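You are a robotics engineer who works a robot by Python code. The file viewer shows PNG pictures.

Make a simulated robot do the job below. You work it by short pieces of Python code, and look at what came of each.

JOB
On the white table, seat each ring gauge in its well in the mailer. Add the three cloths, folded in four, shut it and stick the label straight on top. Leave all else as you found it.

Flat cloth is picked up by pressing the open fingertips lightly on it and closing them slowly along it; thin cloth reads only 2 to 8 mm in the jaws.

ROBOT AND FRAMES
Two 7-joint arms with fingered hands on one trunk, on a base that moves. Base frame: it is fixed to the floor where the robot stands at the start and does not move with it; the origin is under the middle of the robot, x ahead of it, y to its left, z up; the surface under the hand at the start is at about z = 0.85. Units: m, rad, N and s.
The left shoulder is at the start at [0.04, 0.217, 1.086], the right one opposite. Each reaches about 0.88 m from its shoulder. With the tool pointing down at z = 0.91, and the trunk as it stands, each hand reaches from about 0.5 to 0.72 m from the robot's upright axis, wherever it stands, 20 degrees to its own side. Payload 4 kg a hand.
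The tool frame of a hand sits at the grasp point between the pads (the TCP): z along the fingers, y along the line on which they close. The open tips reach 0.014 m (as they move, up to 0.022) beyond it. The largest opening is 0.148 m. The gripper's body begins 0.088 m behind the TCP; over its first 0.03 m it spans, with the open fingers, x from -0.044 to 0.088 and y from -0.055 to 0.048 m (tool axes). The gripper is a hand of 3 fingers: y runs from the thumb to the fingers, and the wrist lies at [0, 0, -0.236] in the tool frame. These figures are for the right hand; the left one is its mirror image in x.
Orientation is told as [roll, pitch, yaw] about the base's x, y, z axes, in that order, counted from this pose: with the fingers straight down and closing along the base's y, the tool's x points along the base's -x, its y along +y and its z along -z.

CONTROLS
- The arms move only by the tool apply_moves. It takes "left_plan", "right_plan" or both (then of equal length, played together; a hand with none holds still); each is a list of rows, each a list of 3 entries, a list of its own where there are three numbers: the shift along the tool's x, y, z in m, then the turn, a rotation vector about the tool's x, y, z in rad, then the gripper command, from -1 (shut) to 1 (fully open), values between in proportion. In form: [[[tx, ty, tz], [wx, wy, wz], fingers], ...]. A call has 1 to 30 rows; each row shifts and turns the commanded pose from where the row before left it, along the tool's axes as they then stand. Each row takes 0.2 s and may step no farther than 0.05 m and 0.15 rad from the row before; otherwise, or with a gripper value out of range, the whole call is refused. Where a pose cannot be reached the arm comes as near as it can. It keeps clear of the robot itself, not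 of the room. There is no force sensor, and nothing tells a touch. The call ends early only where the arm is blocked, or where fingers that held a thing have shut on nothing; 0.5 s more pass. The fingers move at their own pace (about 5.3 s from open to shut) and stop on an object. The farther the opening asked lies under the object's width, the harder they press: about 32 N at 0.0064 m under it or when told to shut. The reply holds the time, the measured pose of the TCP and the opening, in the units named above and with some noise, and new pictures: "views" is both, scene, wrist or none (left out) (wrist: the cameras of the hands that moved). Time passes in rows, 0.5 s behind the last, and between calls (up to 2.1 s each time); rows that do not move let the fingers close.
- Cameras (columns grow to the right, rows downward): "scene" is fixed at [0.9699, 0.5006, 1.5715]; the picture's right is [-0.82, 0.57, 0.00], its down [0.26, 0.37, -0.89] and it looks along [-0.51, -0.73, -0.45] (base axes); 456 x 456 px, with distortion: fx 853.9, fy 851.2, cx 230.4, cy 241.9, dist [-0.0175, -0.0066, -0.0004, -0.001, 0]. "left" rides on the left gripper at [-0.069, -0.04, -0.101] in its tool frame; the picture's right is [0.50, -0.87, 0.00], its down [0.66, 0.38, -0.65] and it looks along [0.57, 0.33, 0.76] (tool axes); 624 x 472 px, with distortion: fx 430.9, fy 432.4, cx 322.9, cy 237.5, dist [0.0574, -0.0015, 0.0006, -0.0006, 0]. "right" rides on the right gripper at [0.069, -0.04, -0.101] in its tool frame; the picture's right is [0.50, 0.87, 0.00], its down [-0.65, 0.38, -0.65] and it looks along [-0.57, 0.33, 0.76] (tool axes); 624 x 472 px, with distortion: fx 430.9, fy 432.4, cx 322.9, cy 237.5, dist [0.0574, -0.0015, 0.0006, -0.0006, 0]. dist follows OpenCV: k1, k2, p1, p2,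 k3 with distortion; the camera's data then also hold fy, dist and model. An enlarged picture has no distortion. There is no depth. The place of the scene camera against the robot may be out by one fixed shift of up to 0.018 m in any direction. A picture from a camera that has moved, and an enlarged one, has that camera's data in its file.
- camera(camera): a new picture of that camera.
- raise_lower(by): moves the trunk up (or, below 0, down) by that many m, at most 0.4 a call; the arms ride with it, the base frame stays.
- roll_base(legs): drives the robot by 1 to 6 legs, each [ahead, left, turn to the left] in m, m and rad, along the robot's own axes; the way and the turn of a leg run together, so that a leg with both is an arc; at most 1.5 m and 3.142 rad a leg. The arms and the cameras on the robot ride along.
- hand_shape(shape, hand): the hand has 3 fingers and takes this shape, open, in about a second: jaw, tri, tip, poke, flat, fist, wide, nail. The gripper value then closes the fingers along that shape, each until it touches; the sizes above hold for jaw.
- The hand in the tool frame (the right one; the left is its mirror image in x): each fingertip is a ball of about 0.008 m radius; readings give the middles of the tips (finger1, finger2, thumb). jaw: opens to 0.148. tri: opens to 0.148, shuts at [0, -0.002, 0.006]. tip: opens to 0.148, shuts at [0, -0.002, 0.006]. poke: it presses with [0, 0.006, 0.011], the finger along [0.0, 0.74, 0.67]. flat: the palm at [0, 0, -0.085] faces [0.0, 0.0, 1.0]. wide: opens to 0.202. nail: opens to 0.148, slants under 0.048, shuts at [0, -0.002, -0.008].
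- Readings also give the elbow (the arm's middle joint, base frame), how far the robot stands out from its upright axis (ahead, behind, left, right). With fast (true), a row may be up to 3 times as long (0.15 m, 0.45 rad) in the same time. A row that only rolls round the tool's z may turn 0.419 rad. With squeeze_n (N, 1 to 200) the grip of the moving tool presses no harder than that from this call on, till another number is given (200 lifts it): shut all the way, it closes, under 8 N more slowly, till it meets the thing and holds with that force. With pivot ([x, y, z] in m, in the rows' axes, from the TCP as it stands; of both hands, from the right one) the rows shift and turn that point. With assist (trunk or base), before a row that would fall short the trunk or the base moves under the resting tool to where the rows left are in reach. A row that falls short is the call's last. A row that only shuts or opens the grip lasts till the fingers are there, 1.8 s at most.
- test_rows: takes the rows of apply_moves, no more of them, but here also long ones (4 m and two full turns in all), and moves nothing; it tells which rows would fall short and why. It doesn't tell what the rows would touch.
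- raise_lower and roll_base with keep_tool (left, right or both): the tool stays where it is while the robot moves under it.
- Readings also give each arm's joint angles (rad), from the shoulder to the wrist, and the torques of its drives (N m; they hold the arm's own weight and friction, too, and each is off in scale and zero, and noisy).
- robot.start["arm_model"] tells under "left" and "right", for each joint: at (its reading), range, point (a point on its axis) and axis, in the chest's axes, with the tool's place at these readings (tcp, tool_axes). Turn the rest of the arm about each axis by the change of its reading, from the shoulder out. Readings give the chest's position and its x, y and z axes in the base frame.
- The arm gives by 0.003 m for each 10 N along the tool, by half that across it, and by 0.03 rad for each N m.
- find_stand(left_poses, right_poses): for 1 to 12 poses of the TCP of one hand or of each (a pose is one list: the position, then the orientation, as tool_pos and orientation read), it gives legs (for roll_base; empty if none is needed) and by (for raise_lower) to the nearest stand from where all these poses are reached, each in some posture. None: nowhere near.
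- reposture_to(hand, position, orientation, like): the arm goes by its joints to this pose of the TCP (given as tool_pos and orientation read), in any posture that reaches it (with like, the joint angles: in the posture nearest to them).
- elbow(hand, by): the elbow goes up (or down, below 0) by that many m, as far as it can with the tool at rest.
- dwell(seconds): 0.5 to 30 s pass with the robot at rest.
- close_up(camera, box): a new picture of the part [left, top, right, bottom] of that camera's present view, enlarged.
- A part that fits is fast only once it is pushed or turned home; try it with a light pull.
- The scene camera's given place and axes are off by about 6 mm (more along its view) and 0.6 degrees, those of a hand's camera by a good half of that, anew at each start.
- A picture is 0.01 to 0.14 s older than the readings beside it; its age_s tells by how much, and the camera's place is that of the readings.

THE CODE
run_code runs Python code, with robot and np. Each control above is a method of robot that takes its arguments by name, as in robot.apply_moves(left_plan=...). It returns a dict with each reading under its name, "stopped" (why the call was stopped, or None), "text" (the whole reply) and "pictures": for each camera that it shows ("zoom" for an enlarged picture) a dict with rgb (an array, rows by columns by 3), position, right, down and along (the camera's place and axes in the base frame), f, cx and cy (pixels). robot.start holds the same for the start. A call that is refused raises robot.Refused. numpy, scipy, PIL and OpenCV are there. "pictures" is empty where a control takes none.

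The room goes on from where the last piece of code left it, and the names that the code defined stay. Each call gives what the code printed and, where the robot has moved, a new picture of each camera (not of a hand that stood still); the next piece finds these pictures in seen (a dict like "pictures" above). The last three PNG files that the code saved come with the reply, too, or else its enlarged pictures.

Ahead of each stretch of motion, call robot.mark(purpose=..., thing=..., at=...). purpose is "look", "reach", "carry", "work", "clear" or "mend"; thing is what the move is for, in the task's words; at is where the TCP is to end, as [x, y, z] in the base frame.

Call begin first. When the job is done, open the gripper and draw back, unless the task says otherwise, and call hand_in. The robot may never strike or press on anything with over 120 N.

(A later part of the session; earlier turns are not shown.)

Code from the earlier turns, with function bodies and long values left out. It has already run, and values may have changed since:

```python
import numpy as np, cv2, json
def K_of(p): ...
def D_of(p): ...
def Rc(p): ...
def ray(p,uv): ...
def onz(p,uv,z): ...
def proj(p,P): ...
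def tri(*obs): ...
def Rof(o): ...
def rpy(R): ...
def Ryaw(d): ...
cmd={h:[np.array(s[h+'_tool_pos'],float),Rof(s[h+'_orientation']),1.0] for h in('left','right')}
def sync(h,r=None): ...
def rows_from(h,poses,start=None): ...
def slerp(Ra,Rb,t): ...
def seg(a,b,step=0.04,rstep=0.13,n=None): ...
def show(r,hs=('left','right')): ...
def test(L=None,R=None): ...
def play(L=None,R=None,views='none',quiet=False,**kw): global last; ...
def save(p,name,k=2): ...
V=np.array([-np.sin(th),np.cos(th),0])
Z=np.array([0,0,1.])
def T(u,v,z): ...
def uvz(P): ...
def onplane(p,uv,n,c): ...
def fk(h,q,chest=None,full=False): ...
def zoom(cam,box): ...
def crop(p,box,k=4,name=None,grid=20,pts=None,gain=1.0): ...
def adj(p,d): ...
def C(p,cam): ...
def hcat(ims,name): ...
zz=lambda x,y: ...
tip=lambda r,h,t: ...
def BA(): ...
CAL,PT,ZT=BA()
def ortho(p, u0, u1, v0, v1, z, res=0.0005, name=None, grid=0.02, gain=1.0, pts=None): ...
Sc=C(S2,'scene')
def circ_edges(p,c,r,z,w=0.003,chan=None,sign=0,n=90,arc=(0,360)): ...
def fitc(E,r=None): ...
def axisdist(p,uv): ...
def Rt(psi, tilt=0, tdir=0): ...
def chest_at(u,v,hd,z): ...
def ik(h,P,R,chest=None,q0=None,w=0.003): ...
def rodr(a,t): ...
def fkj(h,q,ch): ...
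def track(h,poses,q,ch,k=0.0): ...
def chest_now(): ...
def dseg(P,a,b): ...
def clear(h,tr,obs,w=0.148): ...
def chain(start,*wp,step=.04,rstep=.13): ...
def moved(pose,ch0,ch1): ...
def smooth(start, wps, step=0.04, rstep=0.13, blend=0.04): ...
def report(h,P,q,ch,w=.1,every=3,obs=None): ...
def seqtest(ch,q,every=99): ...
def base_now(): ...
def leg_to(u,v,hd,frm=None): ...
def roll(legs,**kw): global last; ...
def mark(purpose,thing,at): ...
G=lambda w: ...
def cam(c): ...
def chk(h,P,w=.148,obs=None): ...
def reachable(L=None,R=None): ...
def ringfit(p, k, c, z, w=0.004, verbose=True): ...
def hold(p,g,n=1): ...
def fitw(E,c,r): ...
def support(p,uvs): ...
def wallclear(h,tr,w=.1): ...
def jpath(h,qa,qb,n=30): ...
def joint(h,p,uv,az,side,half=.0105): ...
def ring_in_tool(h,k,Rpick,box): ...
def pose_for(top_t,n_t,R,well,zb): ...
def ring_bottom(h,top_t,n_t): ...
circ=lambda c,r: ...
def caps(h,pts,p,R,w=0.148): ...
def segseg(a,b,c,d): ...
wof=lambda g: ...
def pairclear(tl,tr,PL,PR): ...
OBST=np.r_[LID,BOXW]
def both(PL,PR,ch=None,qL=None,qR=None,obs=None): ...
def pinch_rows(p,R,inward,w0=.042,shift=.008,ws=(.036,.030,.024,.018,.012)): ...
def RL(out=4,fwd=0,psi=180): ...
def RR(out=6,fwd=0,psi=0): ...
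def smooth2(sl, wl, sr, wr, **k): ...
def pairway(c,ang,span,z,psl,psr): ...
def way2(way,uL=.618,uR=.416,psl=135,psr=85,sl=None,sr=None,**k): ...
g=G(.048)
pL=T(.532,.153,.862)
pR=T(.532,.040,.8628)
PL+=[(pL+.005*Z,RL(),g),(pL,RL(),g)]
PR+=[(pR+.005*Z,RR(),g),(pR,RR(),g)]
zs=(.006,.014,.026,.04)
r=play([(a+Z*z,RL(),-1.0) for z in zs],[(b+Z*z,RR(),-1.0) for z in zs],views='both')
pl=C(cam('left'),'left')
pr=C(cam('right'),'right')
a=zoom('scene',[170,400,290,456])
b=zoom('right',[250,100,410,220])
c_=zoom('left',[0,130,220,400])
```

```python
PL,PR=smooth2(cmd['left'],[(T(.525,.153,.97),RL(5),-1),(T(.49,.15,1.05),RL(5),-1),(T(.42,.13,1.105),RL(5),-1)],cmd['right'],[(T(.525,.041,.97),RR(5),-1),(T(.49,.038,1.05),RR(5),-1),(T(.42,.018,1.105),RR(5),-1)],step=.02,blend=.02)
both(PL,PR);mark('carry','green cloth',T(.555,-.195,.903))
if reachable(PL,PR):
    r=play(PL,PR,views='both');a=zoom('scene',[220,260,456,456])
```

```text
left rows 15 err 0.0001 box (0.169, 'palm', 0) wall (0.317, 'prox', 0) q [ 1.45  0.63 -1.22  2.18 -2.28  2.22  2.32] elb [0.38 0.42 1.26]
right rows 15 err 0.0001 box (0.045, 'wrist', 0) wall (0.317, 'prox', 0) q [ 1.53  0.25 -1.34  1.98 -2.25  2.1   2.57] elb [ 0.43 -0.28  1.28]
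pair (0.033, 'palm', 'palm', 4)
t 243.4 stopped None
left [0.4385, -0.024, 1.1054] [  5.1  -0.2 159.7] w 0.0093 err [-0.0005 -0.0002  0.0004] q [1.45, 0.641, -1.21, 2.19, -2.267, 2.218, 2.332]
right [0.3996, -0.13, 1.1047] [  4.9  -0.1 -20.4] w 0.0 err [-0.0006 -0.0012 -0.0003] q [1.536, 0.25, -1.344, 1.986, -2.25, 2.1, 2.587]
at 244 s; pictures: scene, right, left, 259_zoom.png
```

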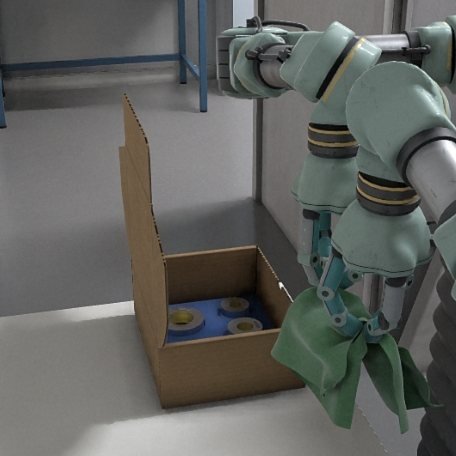

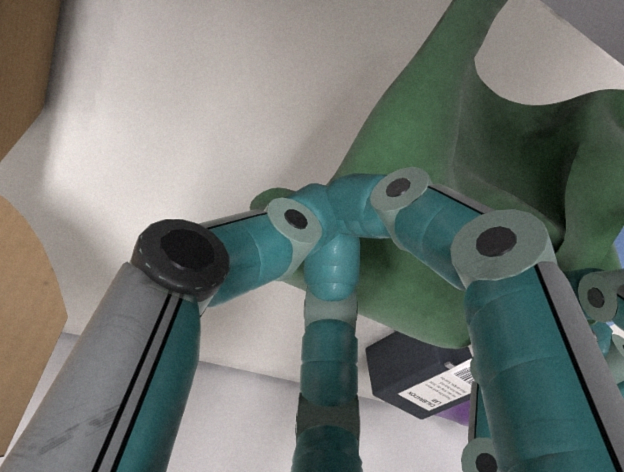

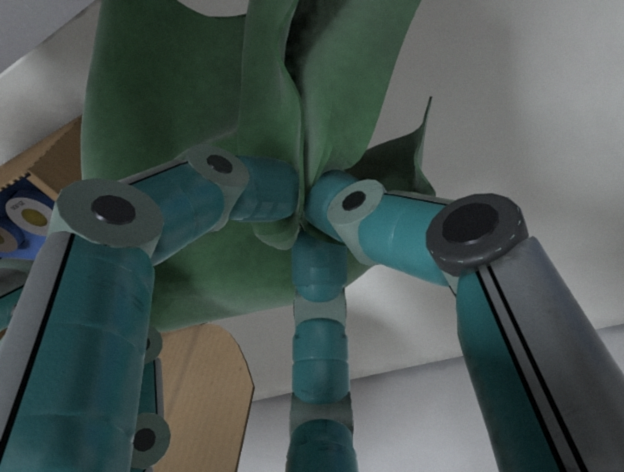

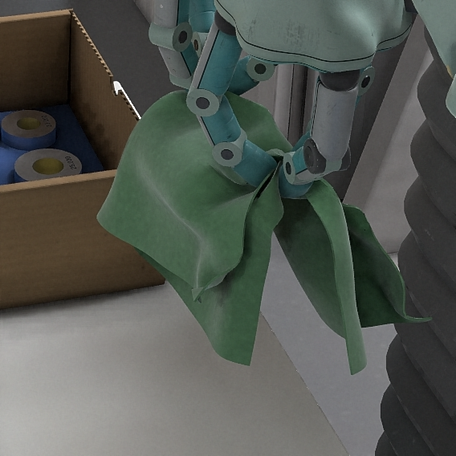

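```python
r=roll([leg_to(-.05,-.16,0)])
cmd['left'][1]=RL(5);cmd['right'][1]=RR(5)
def boxway(W,sl=None,sr=None,vc=-.253,span=.112,**k):
    return smooth2(sl or cmd['left'],[(T(u,vc+span/2,z),RL(o,f),-1) for u,z,o,f in W],sr or cmd['right'],[(T(u,vc-span/2,z),RR(o,f),-1) for u,z,o,f in W],**k)
A=boxway([(.305,1.09,5,0),(.30,1.015,5,0)],step=.025,blend=.02)
B=boxway([(.40,1.01,4,0),(.455,.99,3,3),(.51,.945,2,8),(.55,.905,2,10)],sl=A[0][-1],sr=A[1][-1],step=.016,blend=.02)
both(A[0]+B[0],A[1]+B[1])
if r['stopped'] is None and reachable(A[0]+B[0],A[1]+B[1]):
    r=play(*A,views='both');a=zoom('scene',[220,200,456,436])
    pl=C(r['pictures']['left'],'left');pr=C(r['pictures']['right'],'right')
    hcat([ortho(p,.36,.63,-.40,-.10,.95,res=.0005,gain=1.5) for p in(pl,pr)],'a')
```

```text
t 246.5 stopped None base [-0.0505 -0.1608  0.    ] hd 0.28850112189425503 [-0.1032, -0.1333, -0.352] chest [-0.0437 -0.1602  1.2863]
left [ 0.3405 -0.0309  1.106 ] [  4.9847  -0.1146 180.499 ]
right [ 0.3419 -0.1435  1.1052] [ 4.9847 -0.1146  0.4184]
left rows 33 err 0.0 box (0.007, 'prox', 32) wall (0.305, 'fing', 32) q [ 1.23 -0.01 -1.44  1.01 -2.56  1.65  2.09] elb [0.34 0.03 1.17]
right rows 33 err 0.0002 box (0.007, 'prox', 31) wall (0.305, 'fing', 32) q [ 1.23  0.47 -1.47  1.36 -2.44  1.57  2.02] elb [ 0.31 -0.51  1.18]
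pair (0.023, 'palm', 'palm', 32)
t 251.1 stopped None
left [0.2156, -0.2889, 1.0143] [  5.   -0.2 160.2] w 0.0093 err [ 0.0026 -0.0001 -0.0007] q [1.29, 0.176, -1.395, 2.072, -2.524, 2.14, 2.677]
right [0.1763, -0.3938, 1.0146] [  5.    0.  -19.8] w 0.0 err [ 0.0021  0.0001 -0.0004] q [1.312, 0.759, -1.393, 2.365, -2.356, 1.976, 2.499]
at 251 s; pictures: scene, right, left, a.png
```

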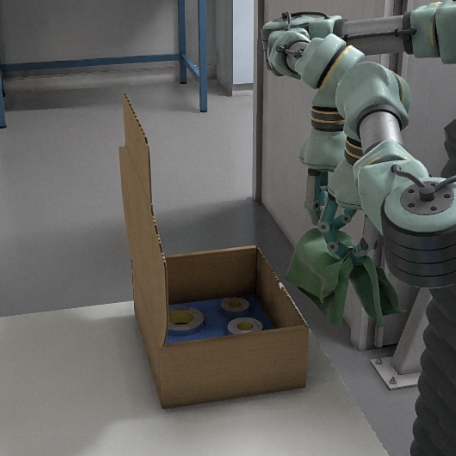

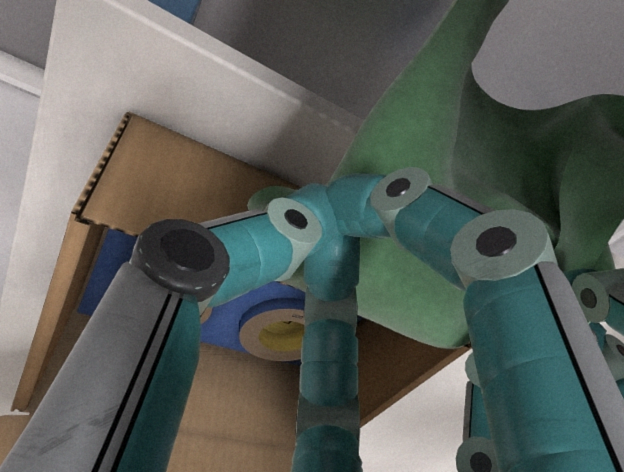

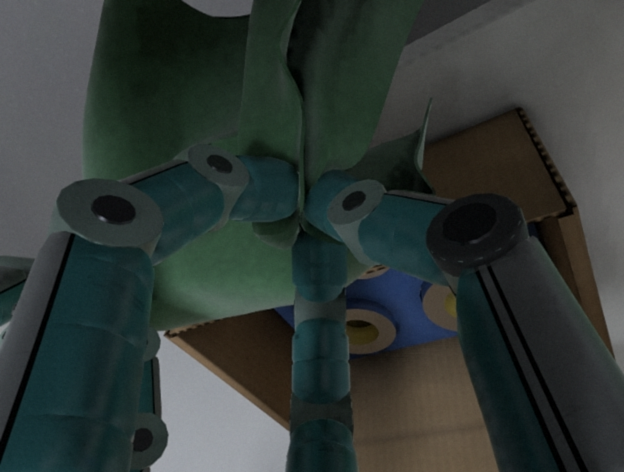

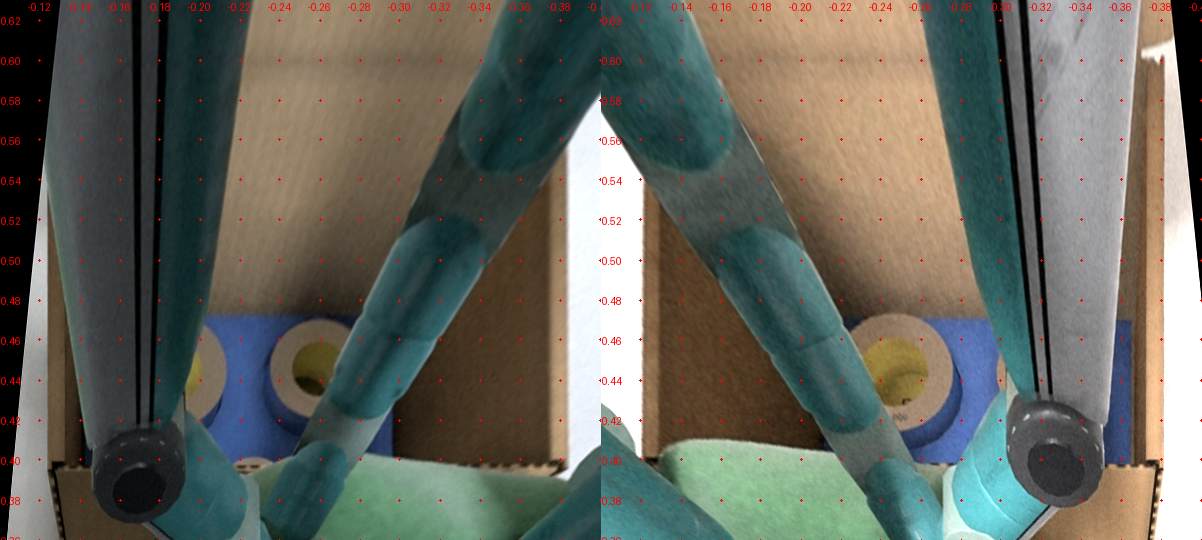

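```python
print(uvz(onplane(Sc,[(286,281)],V,-.31)),uvz(onplane(Sc,[(332,326)],V,-.185)))
B1=boxway([(.40,1.012,4,0),(.455,.99,3,3),(.48,.97,3,5)],step=.016,blend=.02)
r=play(*B1,views='both');a=zoom('scene',[150,200,350,400])
```

```text
[[ 0.3677 -0.31    0.9158]] [[ 0.3359 -0.185   0.9038]]
t 254.7 stopped None
left [0.385, -0.3495, 0.9687] [  3.1   4.6 160. ] w 0.0093 err [ 0.0032  0.0018 -0.0013] q [1.319, 0.126, -1.445, 1.419, -2.494, 1.874, 2.241]
right [0.3462, -0.4546, 0.9702] [  3.2  -5.  -19.7] w 0.0 err [0.0032 0.0017 0.0002] q [1.326, 0.593, -1.456, 1.705, -2.388, 1.791, 2.107]
at 256 s; pictures: scene, right, left, 267_zoom.png
```

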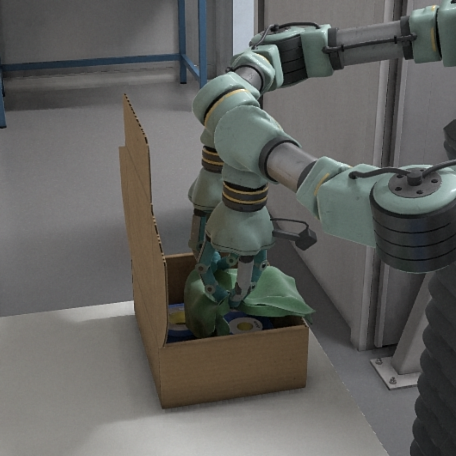

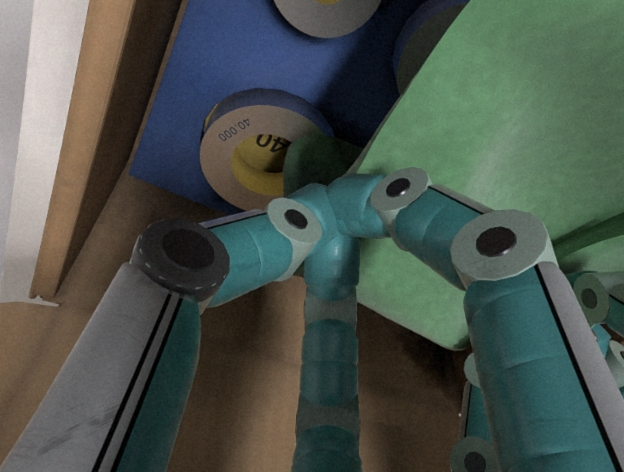

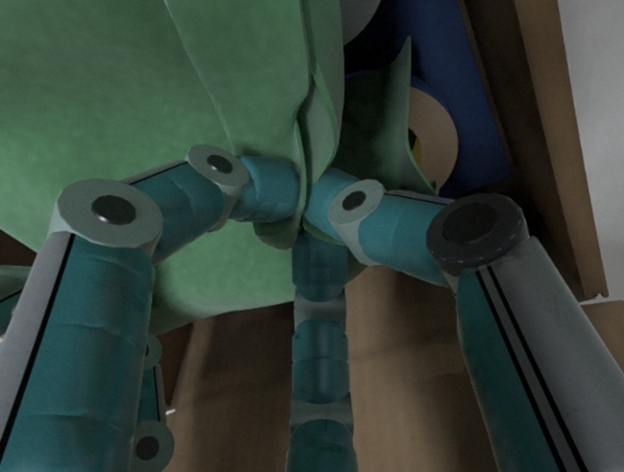

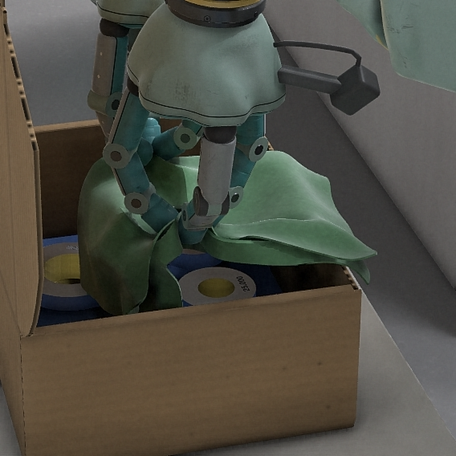

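```python
B1=boxway([(.475,1.0,3,4),(.44,1.008,3,0),(.395,1.005,3,0),(.392,.988,3,0)],step=.016,blend=.012)
r=play(*B1,views='both');a=zoom('scene',[180,200,380,400])
pl=C(r['pictures']['left'],'left');pr=C(r['pictures']['right'],'right')
hcat([ortho(p,.36,.63,-.40,-.10,.878,res=.0005,gain=1.8) for p in(pl,pr)],'a');crop(a,(0,0,456,456),2,'b',grid=0,gain=1.5)
```

```text
t 258.6 stopped None
left [0.3017, -0.3194, 0.9875] [  2.8  -0.4 160.2] w 0.0093 err [ 0.0024  0.0014 -0.0005] q [1.307, 0.169, -1.422, 1.723, -2.492, 2.037, 2.41]
right [0.2636, -0.4244, 0.9877] [  2.9  -0.1 -19.7] w 0.0 err [ 0.0032  0.0014 -0.0003] q [1.33, 0.675, -1.447, 2.002, -2.363, 1.915, 2.258]
at 259 s; pictures: scene, right, left, a.png, b.png
```

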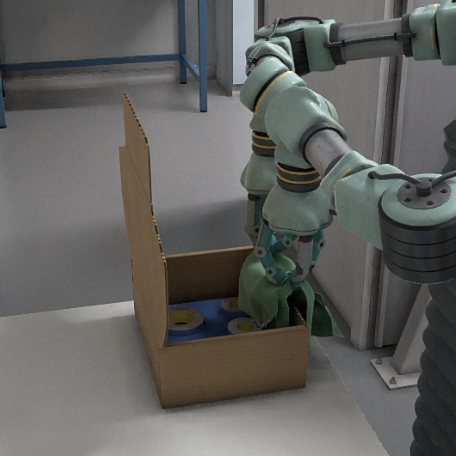

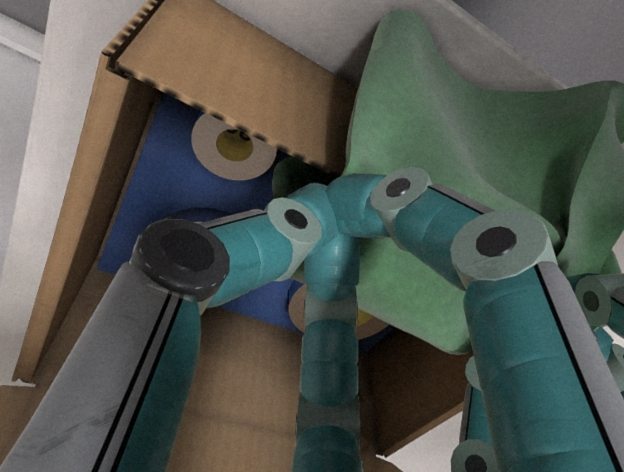

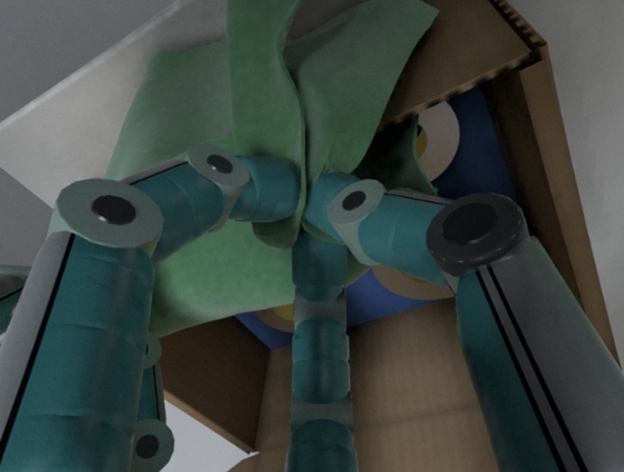

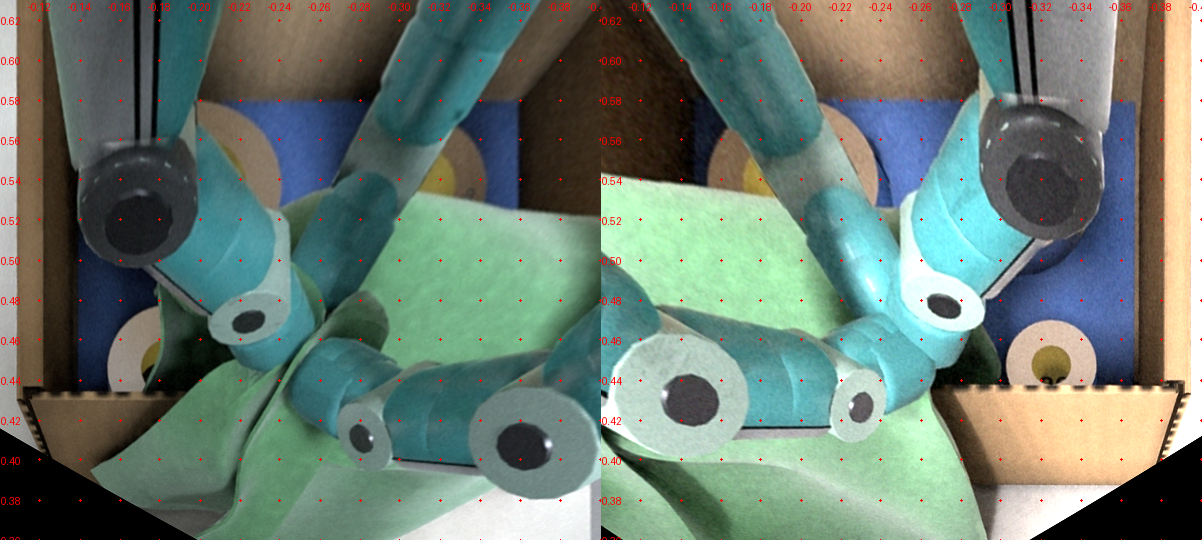

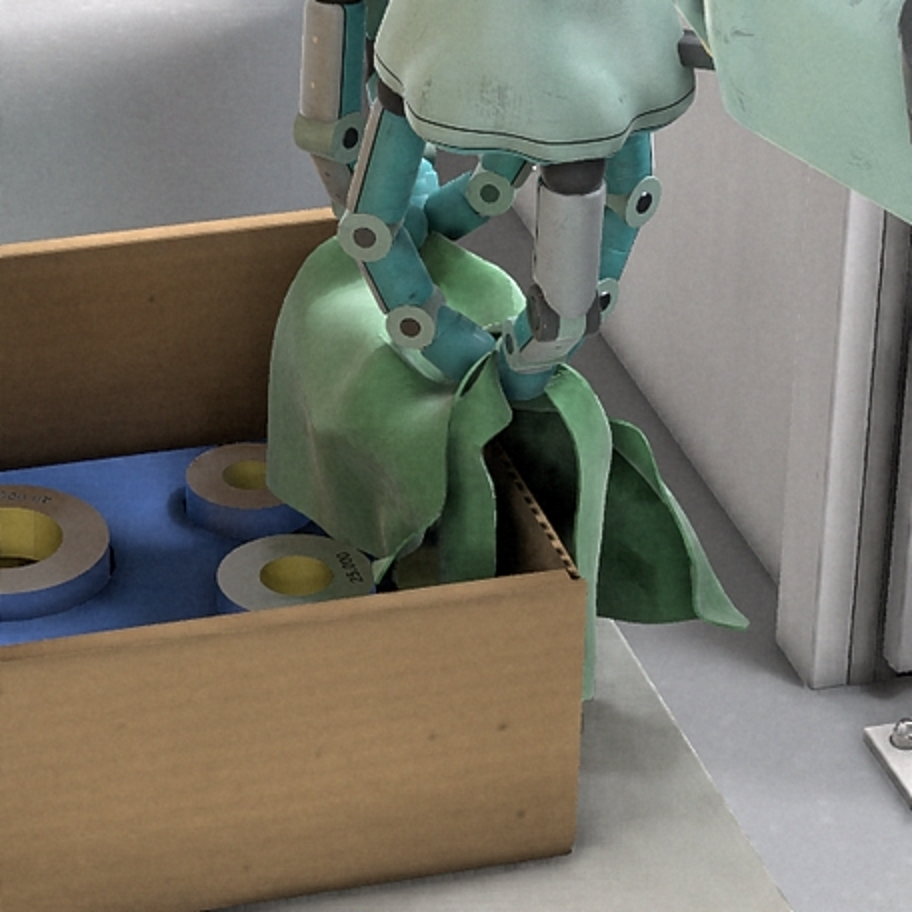

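```python
B1=boxway([(.415,.976,3,0),(.45,.955,2,2),(.49,.925,2,6),(.525,.905,2,12)],vc=-.2555,step=.012,blend=.012)
both(*B1)
r=play(*B1,views='both');a=zoom('scene',[150,220,330,400])
pl=C(r['pictures']['left'],'left');pr=C(r['pictures']['right'],'right')
hcat([ortho(p,.36,.63,-.40,-.10,.888,res=.0005,gain=1.8) for p in(pl,pr)],'a');crop(a,(0,0,456,456),2,'b',grid=0,gain=1.5)
```

```text
left rows 15 err 0.0 box (0.013, 'fing', 2) wall (0.33, 'fing', 14) q [ 1.21  0.05 -1.46  1.21 -2.63  1.69  2.22] elb [0.34 0.05 1.16]
right rows 15 err 0.0 box (0.004, 'prox', 13) wall (0.33, 'fing', 14) q [ 1.2   0.54 -1.46  1.54 -2.52  1.59  2.12] elb [ 0.3  -0.54  1.17]
pair (0.023, 'palm', 'palm', 14)
t 262.4 stopped None
left [0.4264, -0.3668, 0.9042] [  1.9  11.7 160. ] w 0.0093 err [ 0.0032  0.0025 -0.0008] q [1.264, 0.07, -1.56, 1.232, -2.522, 1.613, 2.293]
right [0.3874, -0.4724, 0.905] [  1.8 -12.1 -19.7] w 0.0 err [0.0031 0.0019 0.    ] q [1.204, 0.538, -1.463, 1.55, -2.529, 1.6, 2.122]
at 262 s; pictures: scene, right, left, a.png, b.png
```

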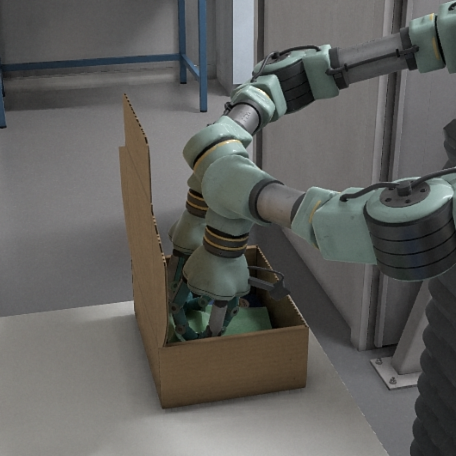

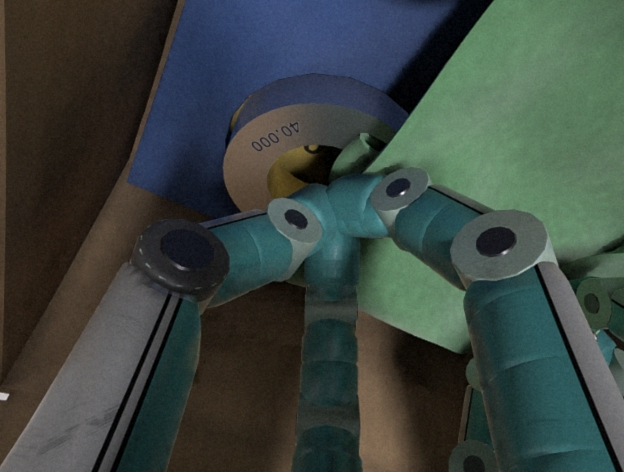

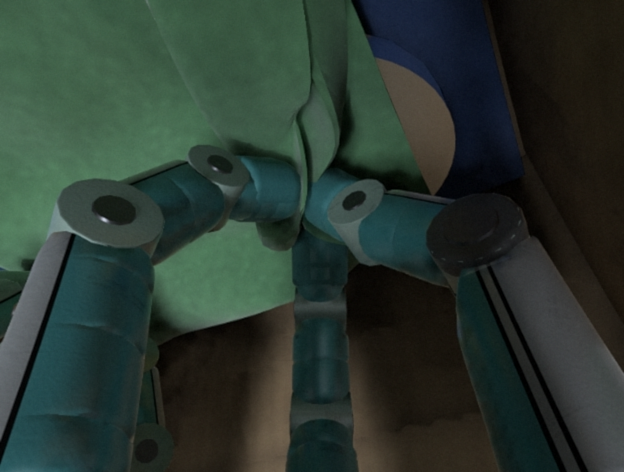

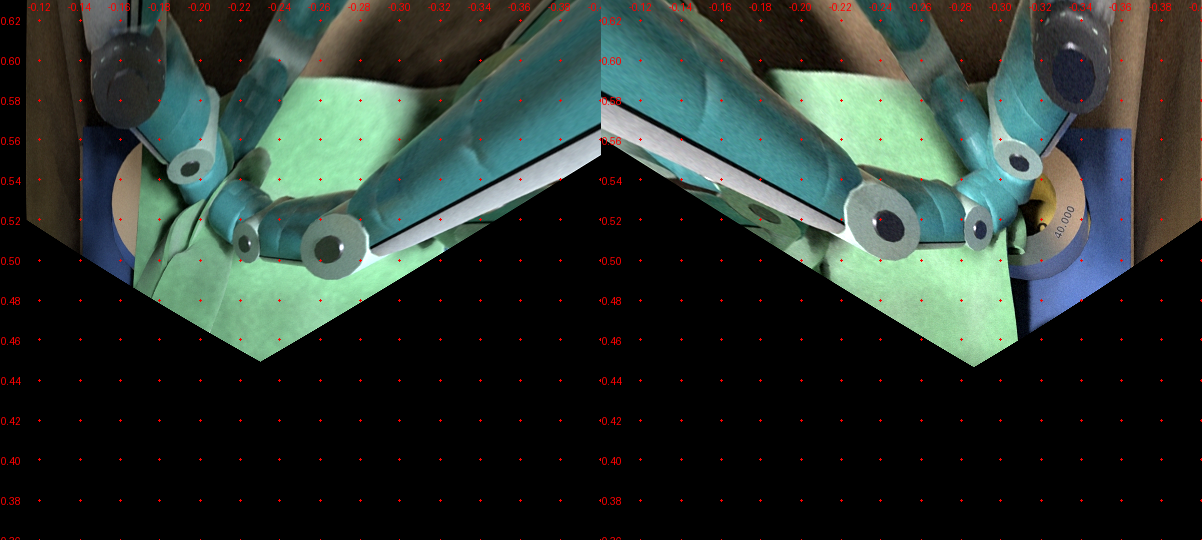

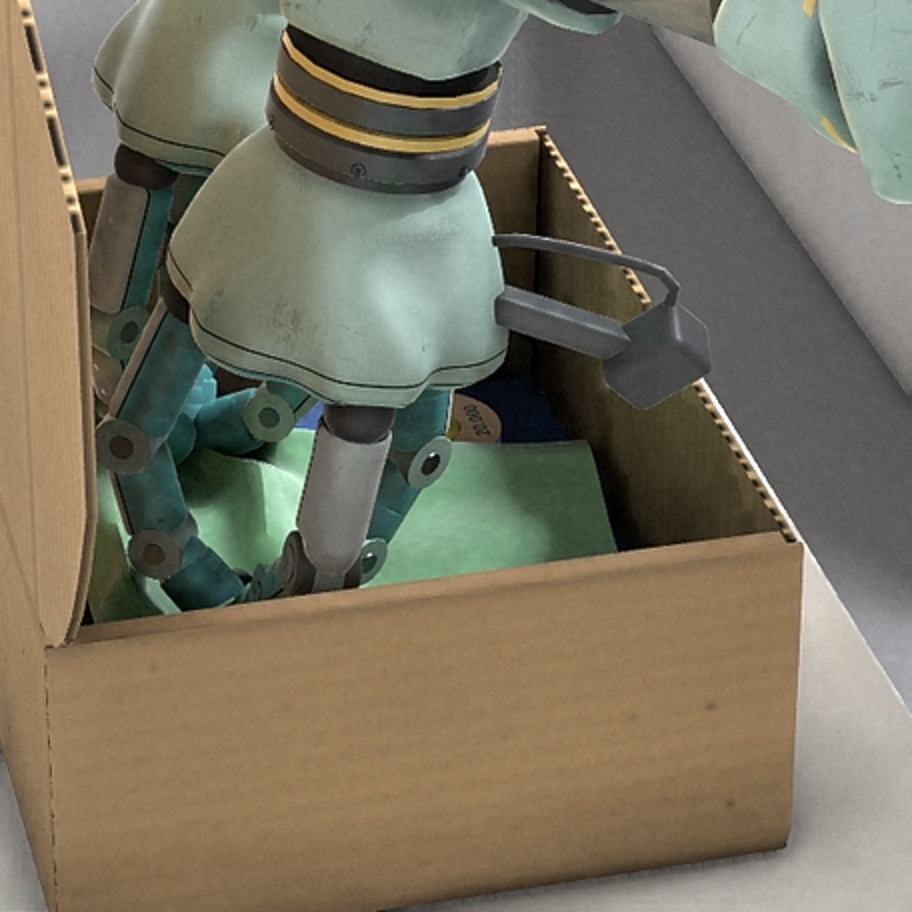

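```python
import time, inspect
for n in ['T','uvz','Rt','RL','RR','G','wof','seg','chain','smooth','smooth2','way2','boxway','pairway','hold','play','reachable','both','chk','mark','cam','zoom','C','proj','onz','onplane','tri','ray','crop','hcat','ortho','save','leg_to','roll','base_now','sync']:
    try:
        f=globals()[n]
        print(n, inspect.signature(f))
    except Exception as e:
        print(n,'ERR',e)
pL=cam('left'); pR=cam('right'); pS=cam('scene')
print(type(pL), pL.keys() if hasattr(pL,'keys') else '')
from PIL import Image
Image.fromarray(pL['rgb']).save('a_left.png'); Image.fromarray(pR['rgb']).save('a_right.png'); Image.fromarray(pS['rgb']).save('a_scene.png')
```

```text
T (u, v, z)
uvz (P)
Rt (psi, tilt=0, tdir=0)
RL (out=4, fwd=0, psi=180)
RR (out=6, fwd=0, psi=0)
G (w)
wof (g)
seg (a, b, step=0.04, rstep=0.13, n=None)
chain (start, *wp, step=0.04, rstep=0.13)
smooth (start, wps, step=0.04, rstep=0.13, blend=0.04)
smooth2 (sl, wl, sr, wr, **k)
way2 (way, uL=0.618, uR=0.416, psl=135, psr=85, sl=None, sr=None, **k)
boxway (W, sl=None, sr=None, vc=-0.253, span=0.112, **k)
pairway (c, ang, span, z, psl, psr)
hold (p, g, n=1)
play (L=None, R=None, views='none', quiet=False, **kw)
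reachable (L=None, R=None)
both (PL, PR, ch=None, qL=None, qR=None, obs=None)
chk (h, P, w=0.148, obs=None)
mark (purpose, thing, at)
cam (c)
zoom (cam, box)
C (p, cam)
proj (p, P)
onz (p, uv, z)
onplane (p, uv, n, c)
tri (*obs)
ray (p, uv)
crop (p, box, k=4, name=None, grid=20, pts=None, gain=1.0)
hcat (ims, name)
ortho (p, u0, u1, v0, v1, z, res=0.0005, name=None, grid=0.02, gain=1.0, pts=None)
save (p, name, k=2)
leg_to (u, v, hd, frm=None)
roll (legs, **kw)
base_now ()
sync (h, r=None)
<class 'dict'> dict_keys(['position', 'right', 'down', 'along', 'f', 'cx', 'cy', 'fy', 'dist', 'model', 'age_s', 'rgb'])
at 262 s; pictures: a_left.png, a_right.png, a_scene.png
```

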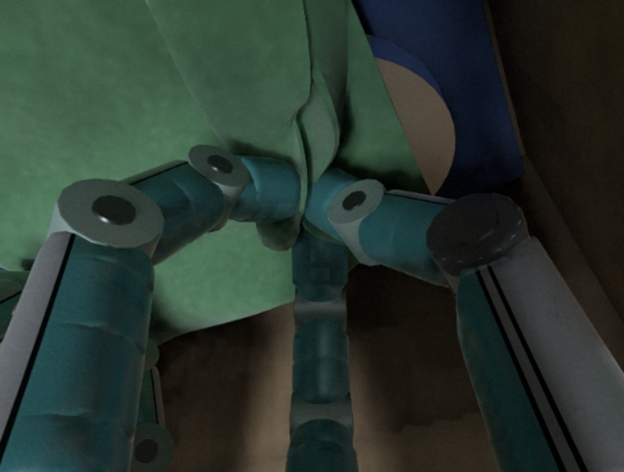

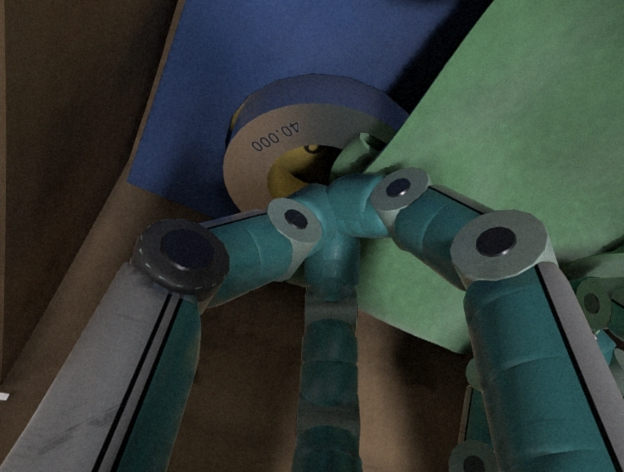

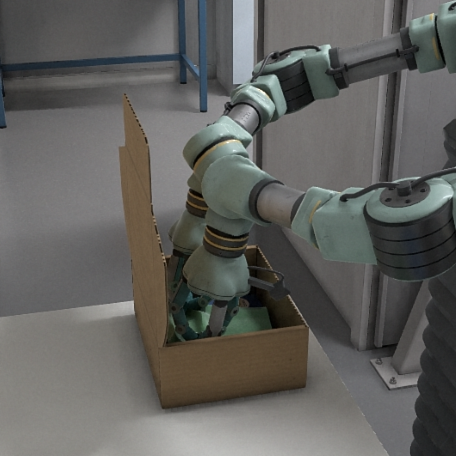

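```python
print(OBST)
z1=zoom('scene',[150,230,330,410]); Image.fromarray(z1['rgb']).save('z1.png')
```

```text
[[ 0.4015 -0.6326  1.034 ]
 [ 0.4015 -0.6326  1.04  ]
 [ 0.4015 -0.6326  1.046 ]
 ...
 [ 0.5148 -0.329   0.89  ]
 [ 0.329  -0.255   0.89  ]
 [ 0.5166 -0.3244  0.89  ]]
at 262 s; pictures: z1.png
```

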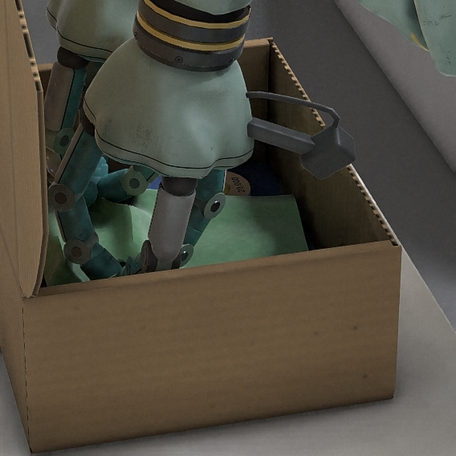

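```python
Lc=C(pL,'left');Rc_=C(pR,'right')
for px in [(430,190),(400,110),(372,40),(355,0),(145,0),(215,130),(160,340),(290,305)]:
    print('L',px,uvz(onz(Lc,px,.88)).round(3),uvz(onz(Lc,px,.90)).round(3))
for px in [(365,135),(335,165),(385,150),(495,0),(365,300),(470,355)]:
    print('R',px,uvz(onz(Rc_,px,.88)).round(3),uvz(onz(Rc_,px,.90)).round(3))
zl=zoom('left',[200,0,480,280]); zr=zoom('right',[280,60,460,240])
Image.fromarray(np.clip(zl['rgb']*1.6,0,255).astype(np.uint8)).resize((900,int(900*zl['rgb'].shape[0]/zl['rgb'].shape[1]))).save('zl.png')
Image.fromarray(np.clip(zr['rgb']*1.6,0,255).astype(np.uint8)).resize((900,int(900*zr['rgb'].shape[0]/zr['rgb'].shape[1]))).save('zr.png')
```

```text
L (430, 190) [ 0.565 -0.172  0.88 ] [ 0.542 -0.169  0.9  ]
L (400, 110) [ 0.526 -0.168  0.88 ] [ 0.511 -0.166  0.9  ]
L (372, 40) [ 0.502 -0.167  0.88 ] [ 0.491 -0.165  0.9  ]
L (355, 0) [ 0.491 -0.166  0.88 ] [ 0.482 -0.164  0.9  ]
L (145, 0) [ 0.466 -0.209  0.88 ] [ 0.461 -0.199  0.9  ]
L (215, 130) [ 0.502 -0.22   0.88 ] [ 0.491 -0.208  0.9  ]
L (160, 340) [ 0.595 -0.338  0.88 ] [ 0.567 -0.304  0.9  ]
L (290, 305) [ 0.606 -0.26   0.88 ] [ 0.576 -0.241  0.9  ]
R (365, 135) [ 0.509 -0.307  0.88 ] [ 0.496 -0.315  0.9  ]
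R (335, 165) [ 0.525 -0.308  0.88 ] [ 0.509 -0.316  0.9  ]
R (385, 150) [ 0.511 -0.298  0.88 ] [ 0.497 -0.308  0.9  ]
R (495, 0) [ 0.462 -0.304  0.88 ] [ 0.457 -0.313  0.9  ]
R (365, 300) [ 0.592 -0.248  0.88 ] [ 0.563 -0.268  0.9  ]
R (470, 355) [ 0.606 -0.165  0.88 ] [ 0.574 -0.2    0.9  ]
at 262 s; pictures: zl.png, zr.png
```

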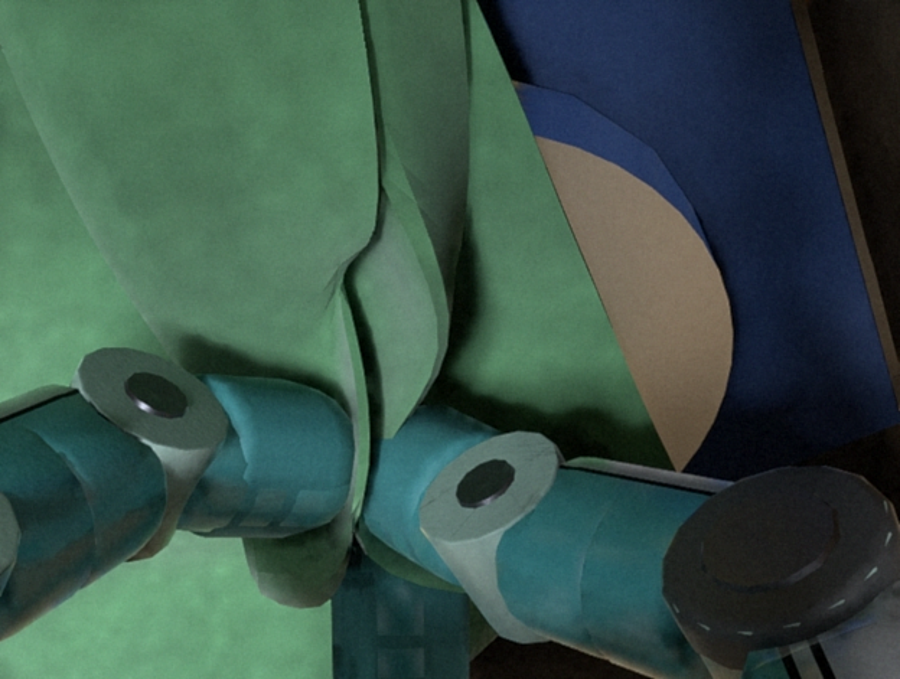

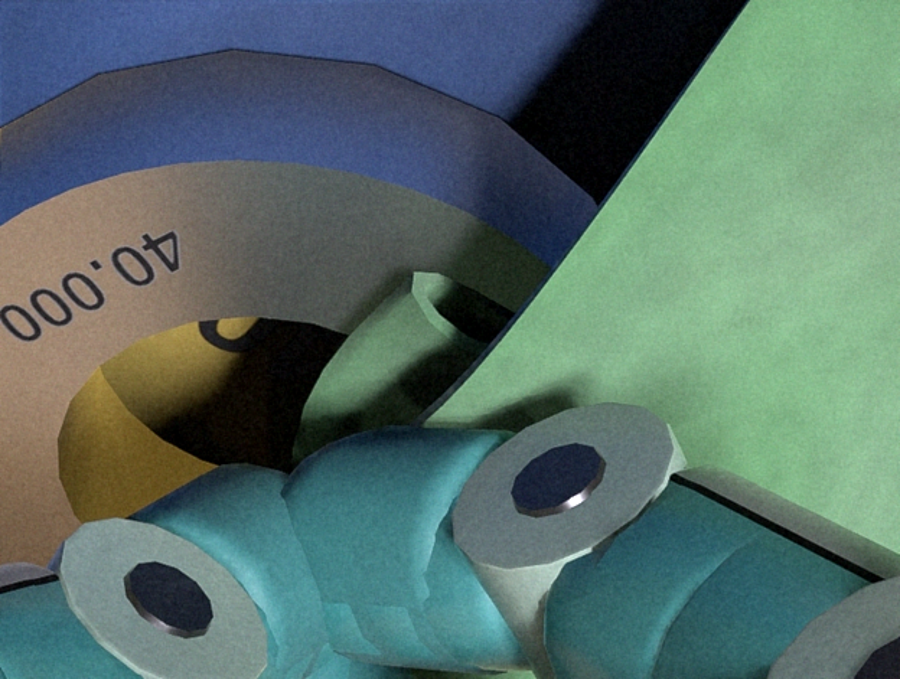

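```python
PL,PR=boxway([(.505,.98,3,6),(.475,1.085,4,2),(.425,1.085,4,0),(.425,1.03,4,0)],step=.03,blend=.03)
both(PL,PR); print(reachable(PL,PR))
```

```text
left rows 12 err 0.0 box (0.017, 'prox', 0) wall (0.335, 'fing', 0) q [ 1.45  0.16 -1.47  1.6  -2.31  1.94  2.37] elb [0.36 0.09 1.24]
right rows 12 err 0.0 box (0.011, 'prox', 0) wall (0.335, 'fing', 0) q [ 1.41  0.66 -1.41  1.88 -2.29  1.95  2.15] elb [ 0.3  -0.57  1.24]
pair (0.024, 'palm', 'palm', 0)
True
at 262 s; pictures: scene
```

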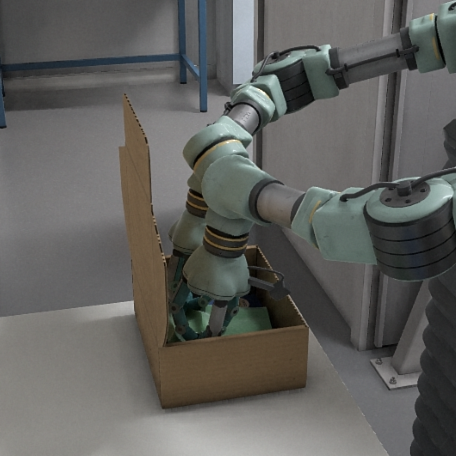

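```python
mark('mend','green cloth',PL[-1][0])
r=play(PL,PR)
z1=zoom('scene',[130,170,370,410]); Image.fromarray(z1['rgb']).resize((912,912)).save('z1.png')
```

```text
t 265.4 stopped None
left [0.333, -0.3304, 1.0292] [  4.1  -0.2 160.1] w 0.0093 err [ 0.0027  0.0018 -0.0008] q [1.45, 0.175, -1.468, 1.621, -2.304, 1.93, 2.384]
right [0.2942, -0.4362, 1.0294] [  4.   -0.1 -19.9] w 0.0 err [ 0.0028  0.0011 -0.0006] q [1.412, 0.654, -1.41, 1.888, -2.293, 1.957, 2.15]
at 266 s; pictures: scene, right, left, z1.png
```

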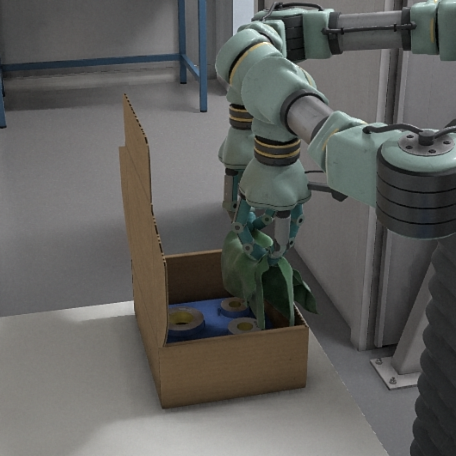

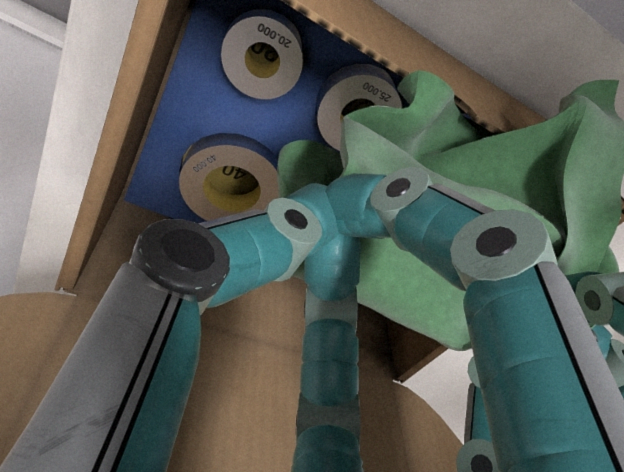

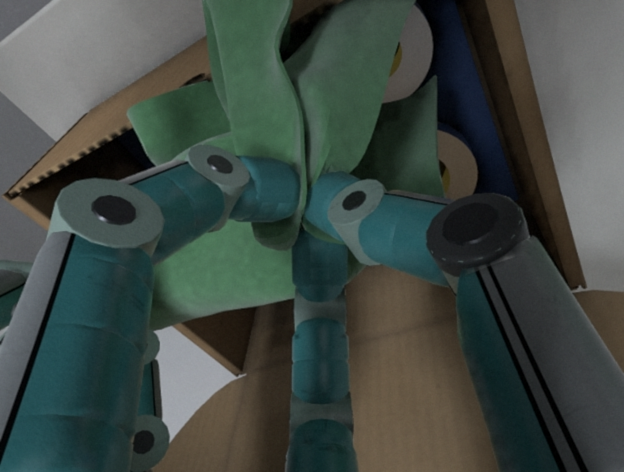

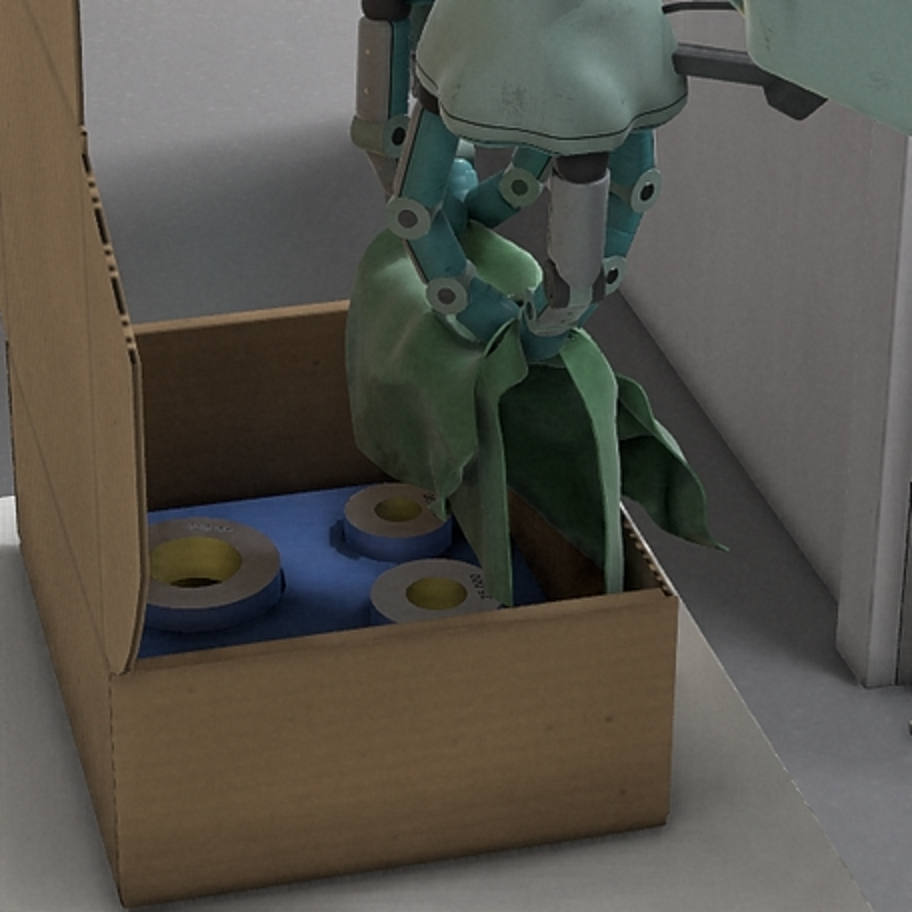

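```python
pL=seen['left'];pR=seen['right'];pS=seen['scene']
Lc=C(pL,'left');Rc_=C(pR,'right')
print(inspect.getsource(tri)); print(type(Sc))
print(CAL.keys())
def zs(px,box=(130,170,370,410),n=912): return (box[0]+(px[0]+.5)*(box[2]-box[0])/n-.5,box[1]+(px[1]+.5)*(box[3]-box[1])/n-.5)
for nm,px in dict(outfar=(440,515),infar=(510,605),innear=(620,590),outnear=(728,548),creasefar=(358,445)).items():
    for v in (-.17,-.2,-.25,-.31):
        print(nm,v,uvz(onplane(Sc,zs(px),V,T(0,v,0))).round(3),end=' | ')
    print()
hcat([crop(pL,(100,0,500,300),2.2,gain=1.5)],'l1')
hcat([crop(pR,(240,40,624,360),2.2,gain=1.3)],'r1')
```

```text
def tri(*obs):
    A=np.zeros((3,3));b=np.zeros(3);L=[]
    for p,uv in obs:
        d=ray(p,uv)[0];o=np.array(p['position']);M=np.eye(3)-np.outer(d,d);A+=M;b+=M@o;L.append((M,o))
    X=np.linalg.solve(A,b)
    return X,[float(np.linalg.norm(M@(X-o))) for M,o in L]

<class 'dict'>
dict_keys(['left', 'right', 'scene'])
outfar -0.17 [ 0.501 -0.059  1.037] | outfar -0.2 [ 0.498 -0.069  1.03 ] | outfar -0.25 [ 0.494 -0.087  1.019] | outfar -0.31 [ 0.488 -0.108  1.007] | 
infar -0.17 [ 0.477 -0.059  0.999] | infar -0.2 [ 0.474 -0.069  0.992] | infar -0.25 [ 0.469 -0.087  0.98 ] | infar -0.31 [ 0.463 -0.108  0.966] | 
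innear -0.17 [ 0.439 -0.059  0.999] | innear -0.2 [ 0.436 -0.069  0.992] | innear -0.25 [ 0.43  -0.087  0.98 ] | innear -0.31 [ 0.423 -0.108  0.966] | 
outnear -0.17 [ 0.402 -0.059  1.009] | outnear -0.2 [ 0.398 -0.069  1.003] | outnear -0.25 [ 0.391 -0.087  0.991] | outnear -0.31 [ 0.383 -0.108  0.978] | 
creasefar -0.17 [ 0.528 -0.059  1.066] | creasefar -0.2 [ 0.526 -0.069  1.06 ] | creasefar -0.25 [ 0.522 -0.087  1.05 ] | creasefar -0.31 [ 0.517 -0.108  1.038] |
at 266 s; pictures: l1.png, r1.png
```

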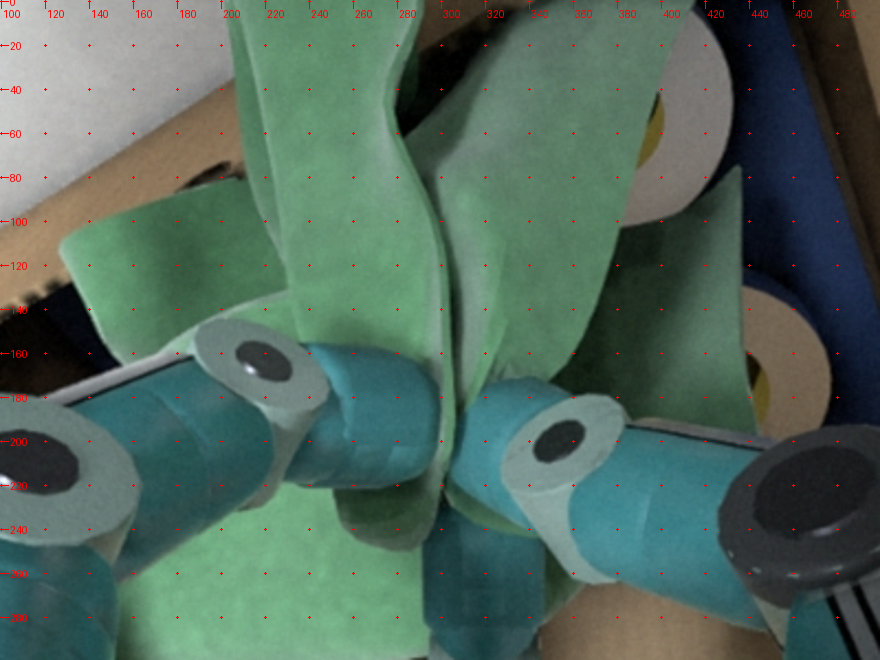

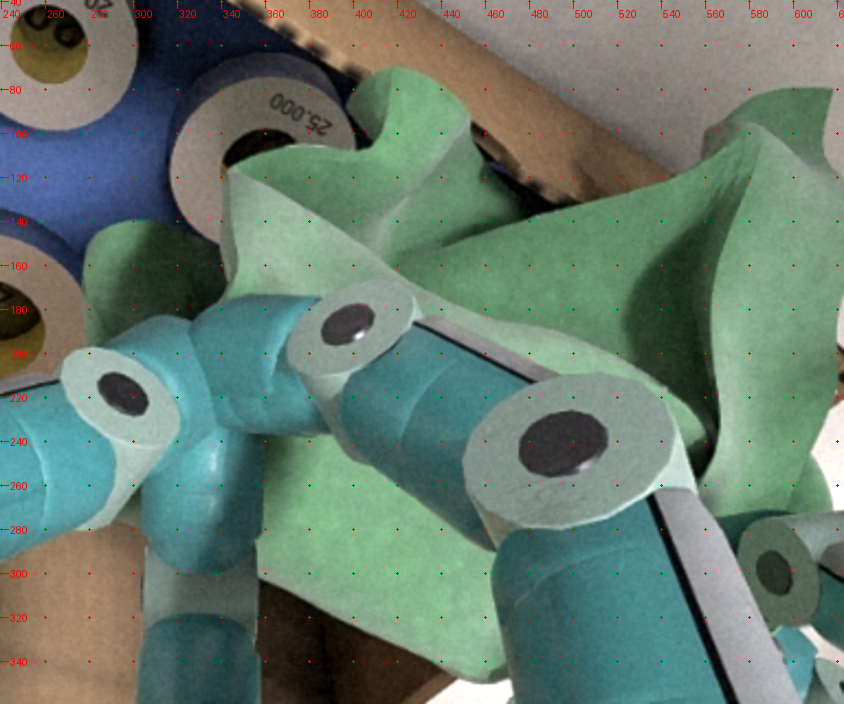

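```python
def sway(W,sl=None,sr=None,span=.112,g=-1,**k):
    wl=[];wr=[]
    for w in W:
        u,vc,z,o,f=w[:5]; sp=w[5] if len(w)>5 else span; gg=w[6] if len(w)>6 else g
        wl.append((T(u,vc+sp/2,z),RL(o,f),gg)); wr.append((T(u,vc-sp/2,z),RR(o,f),gg))
    return smooth2(sl or cmd['left'],wl,sr or cmd['right'],wr,**k)
PL,PR=sway([(.425,-.25,1.105,4,0),(.38,-.10,1.105,4,0),(.355,.03,1.06,4,0),(.36,.03,.99,4,0),(.43,.03,.925,4,0),(.525,.03,.885,4,0)],step=.035,blend=.03)
tr=both(PL,PR); print(reachable(PL,PR))
print([round(t[0][1],2) for t in tr[1]])
```

```text
left rows 21 err 0.0 box (0.089, 'fing', 0) wall (0.323, 'prox', 20) q [ 1.23  0.6  -1.5   1.25 -2.21  1.58  1.74] elb [0.29 0.24 1.18]
right rows 21 err 0.0088 box (0.025, 'wrist', 20) wall (0.329, 'prox', 20) q [ 1.27 -0.32 -1.57  0.5  -2.21  1.56  1.94] elb [ 0.32 -0.23  1.19]
pair (0.03, 'palm', 'palm', 19)
right hand would fall short: row 21 (row 21: joint 2 at its end (1 is at the shoulder); short by 0.005 m and 0.0 rad; the last pose is in reach with the trunk moved by -0.3 m; with assist the robot looks for a place from which the rows are in reach)
left fingertips at the last pose, as now bent (base frame): [[0.509, -0.104, 0.882], [0.531, -0.111, 0.882], [0.523, -0.098, 0.88]]
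right fingertips at the last pose, as now bent (base frame): [[0.479, -0.197, 0.881], [0.493, -0.199, 0.882], [0.484, -0.204, 0.88]]
False
[np.float64(0.66), np.float64(0.66), np.float64(0.64), np.float64(0.6), np.float64(0.54), np.float64(0.47), np.float64(0.38), np.float64(0.29), np.float64(0.2), np.float64(0.11), np.float64(0.01), np.float64(-0.06), np.float64(-0.06), np.float64(-0.06), np.float64(-0.07), np.float64(-0.08), np.float64(-0.11), np.float64(-0.14), np.float64(-0.19), np.float64(-0.26), np.float64(-0.32)]
at 266 s; pictures: scene
```

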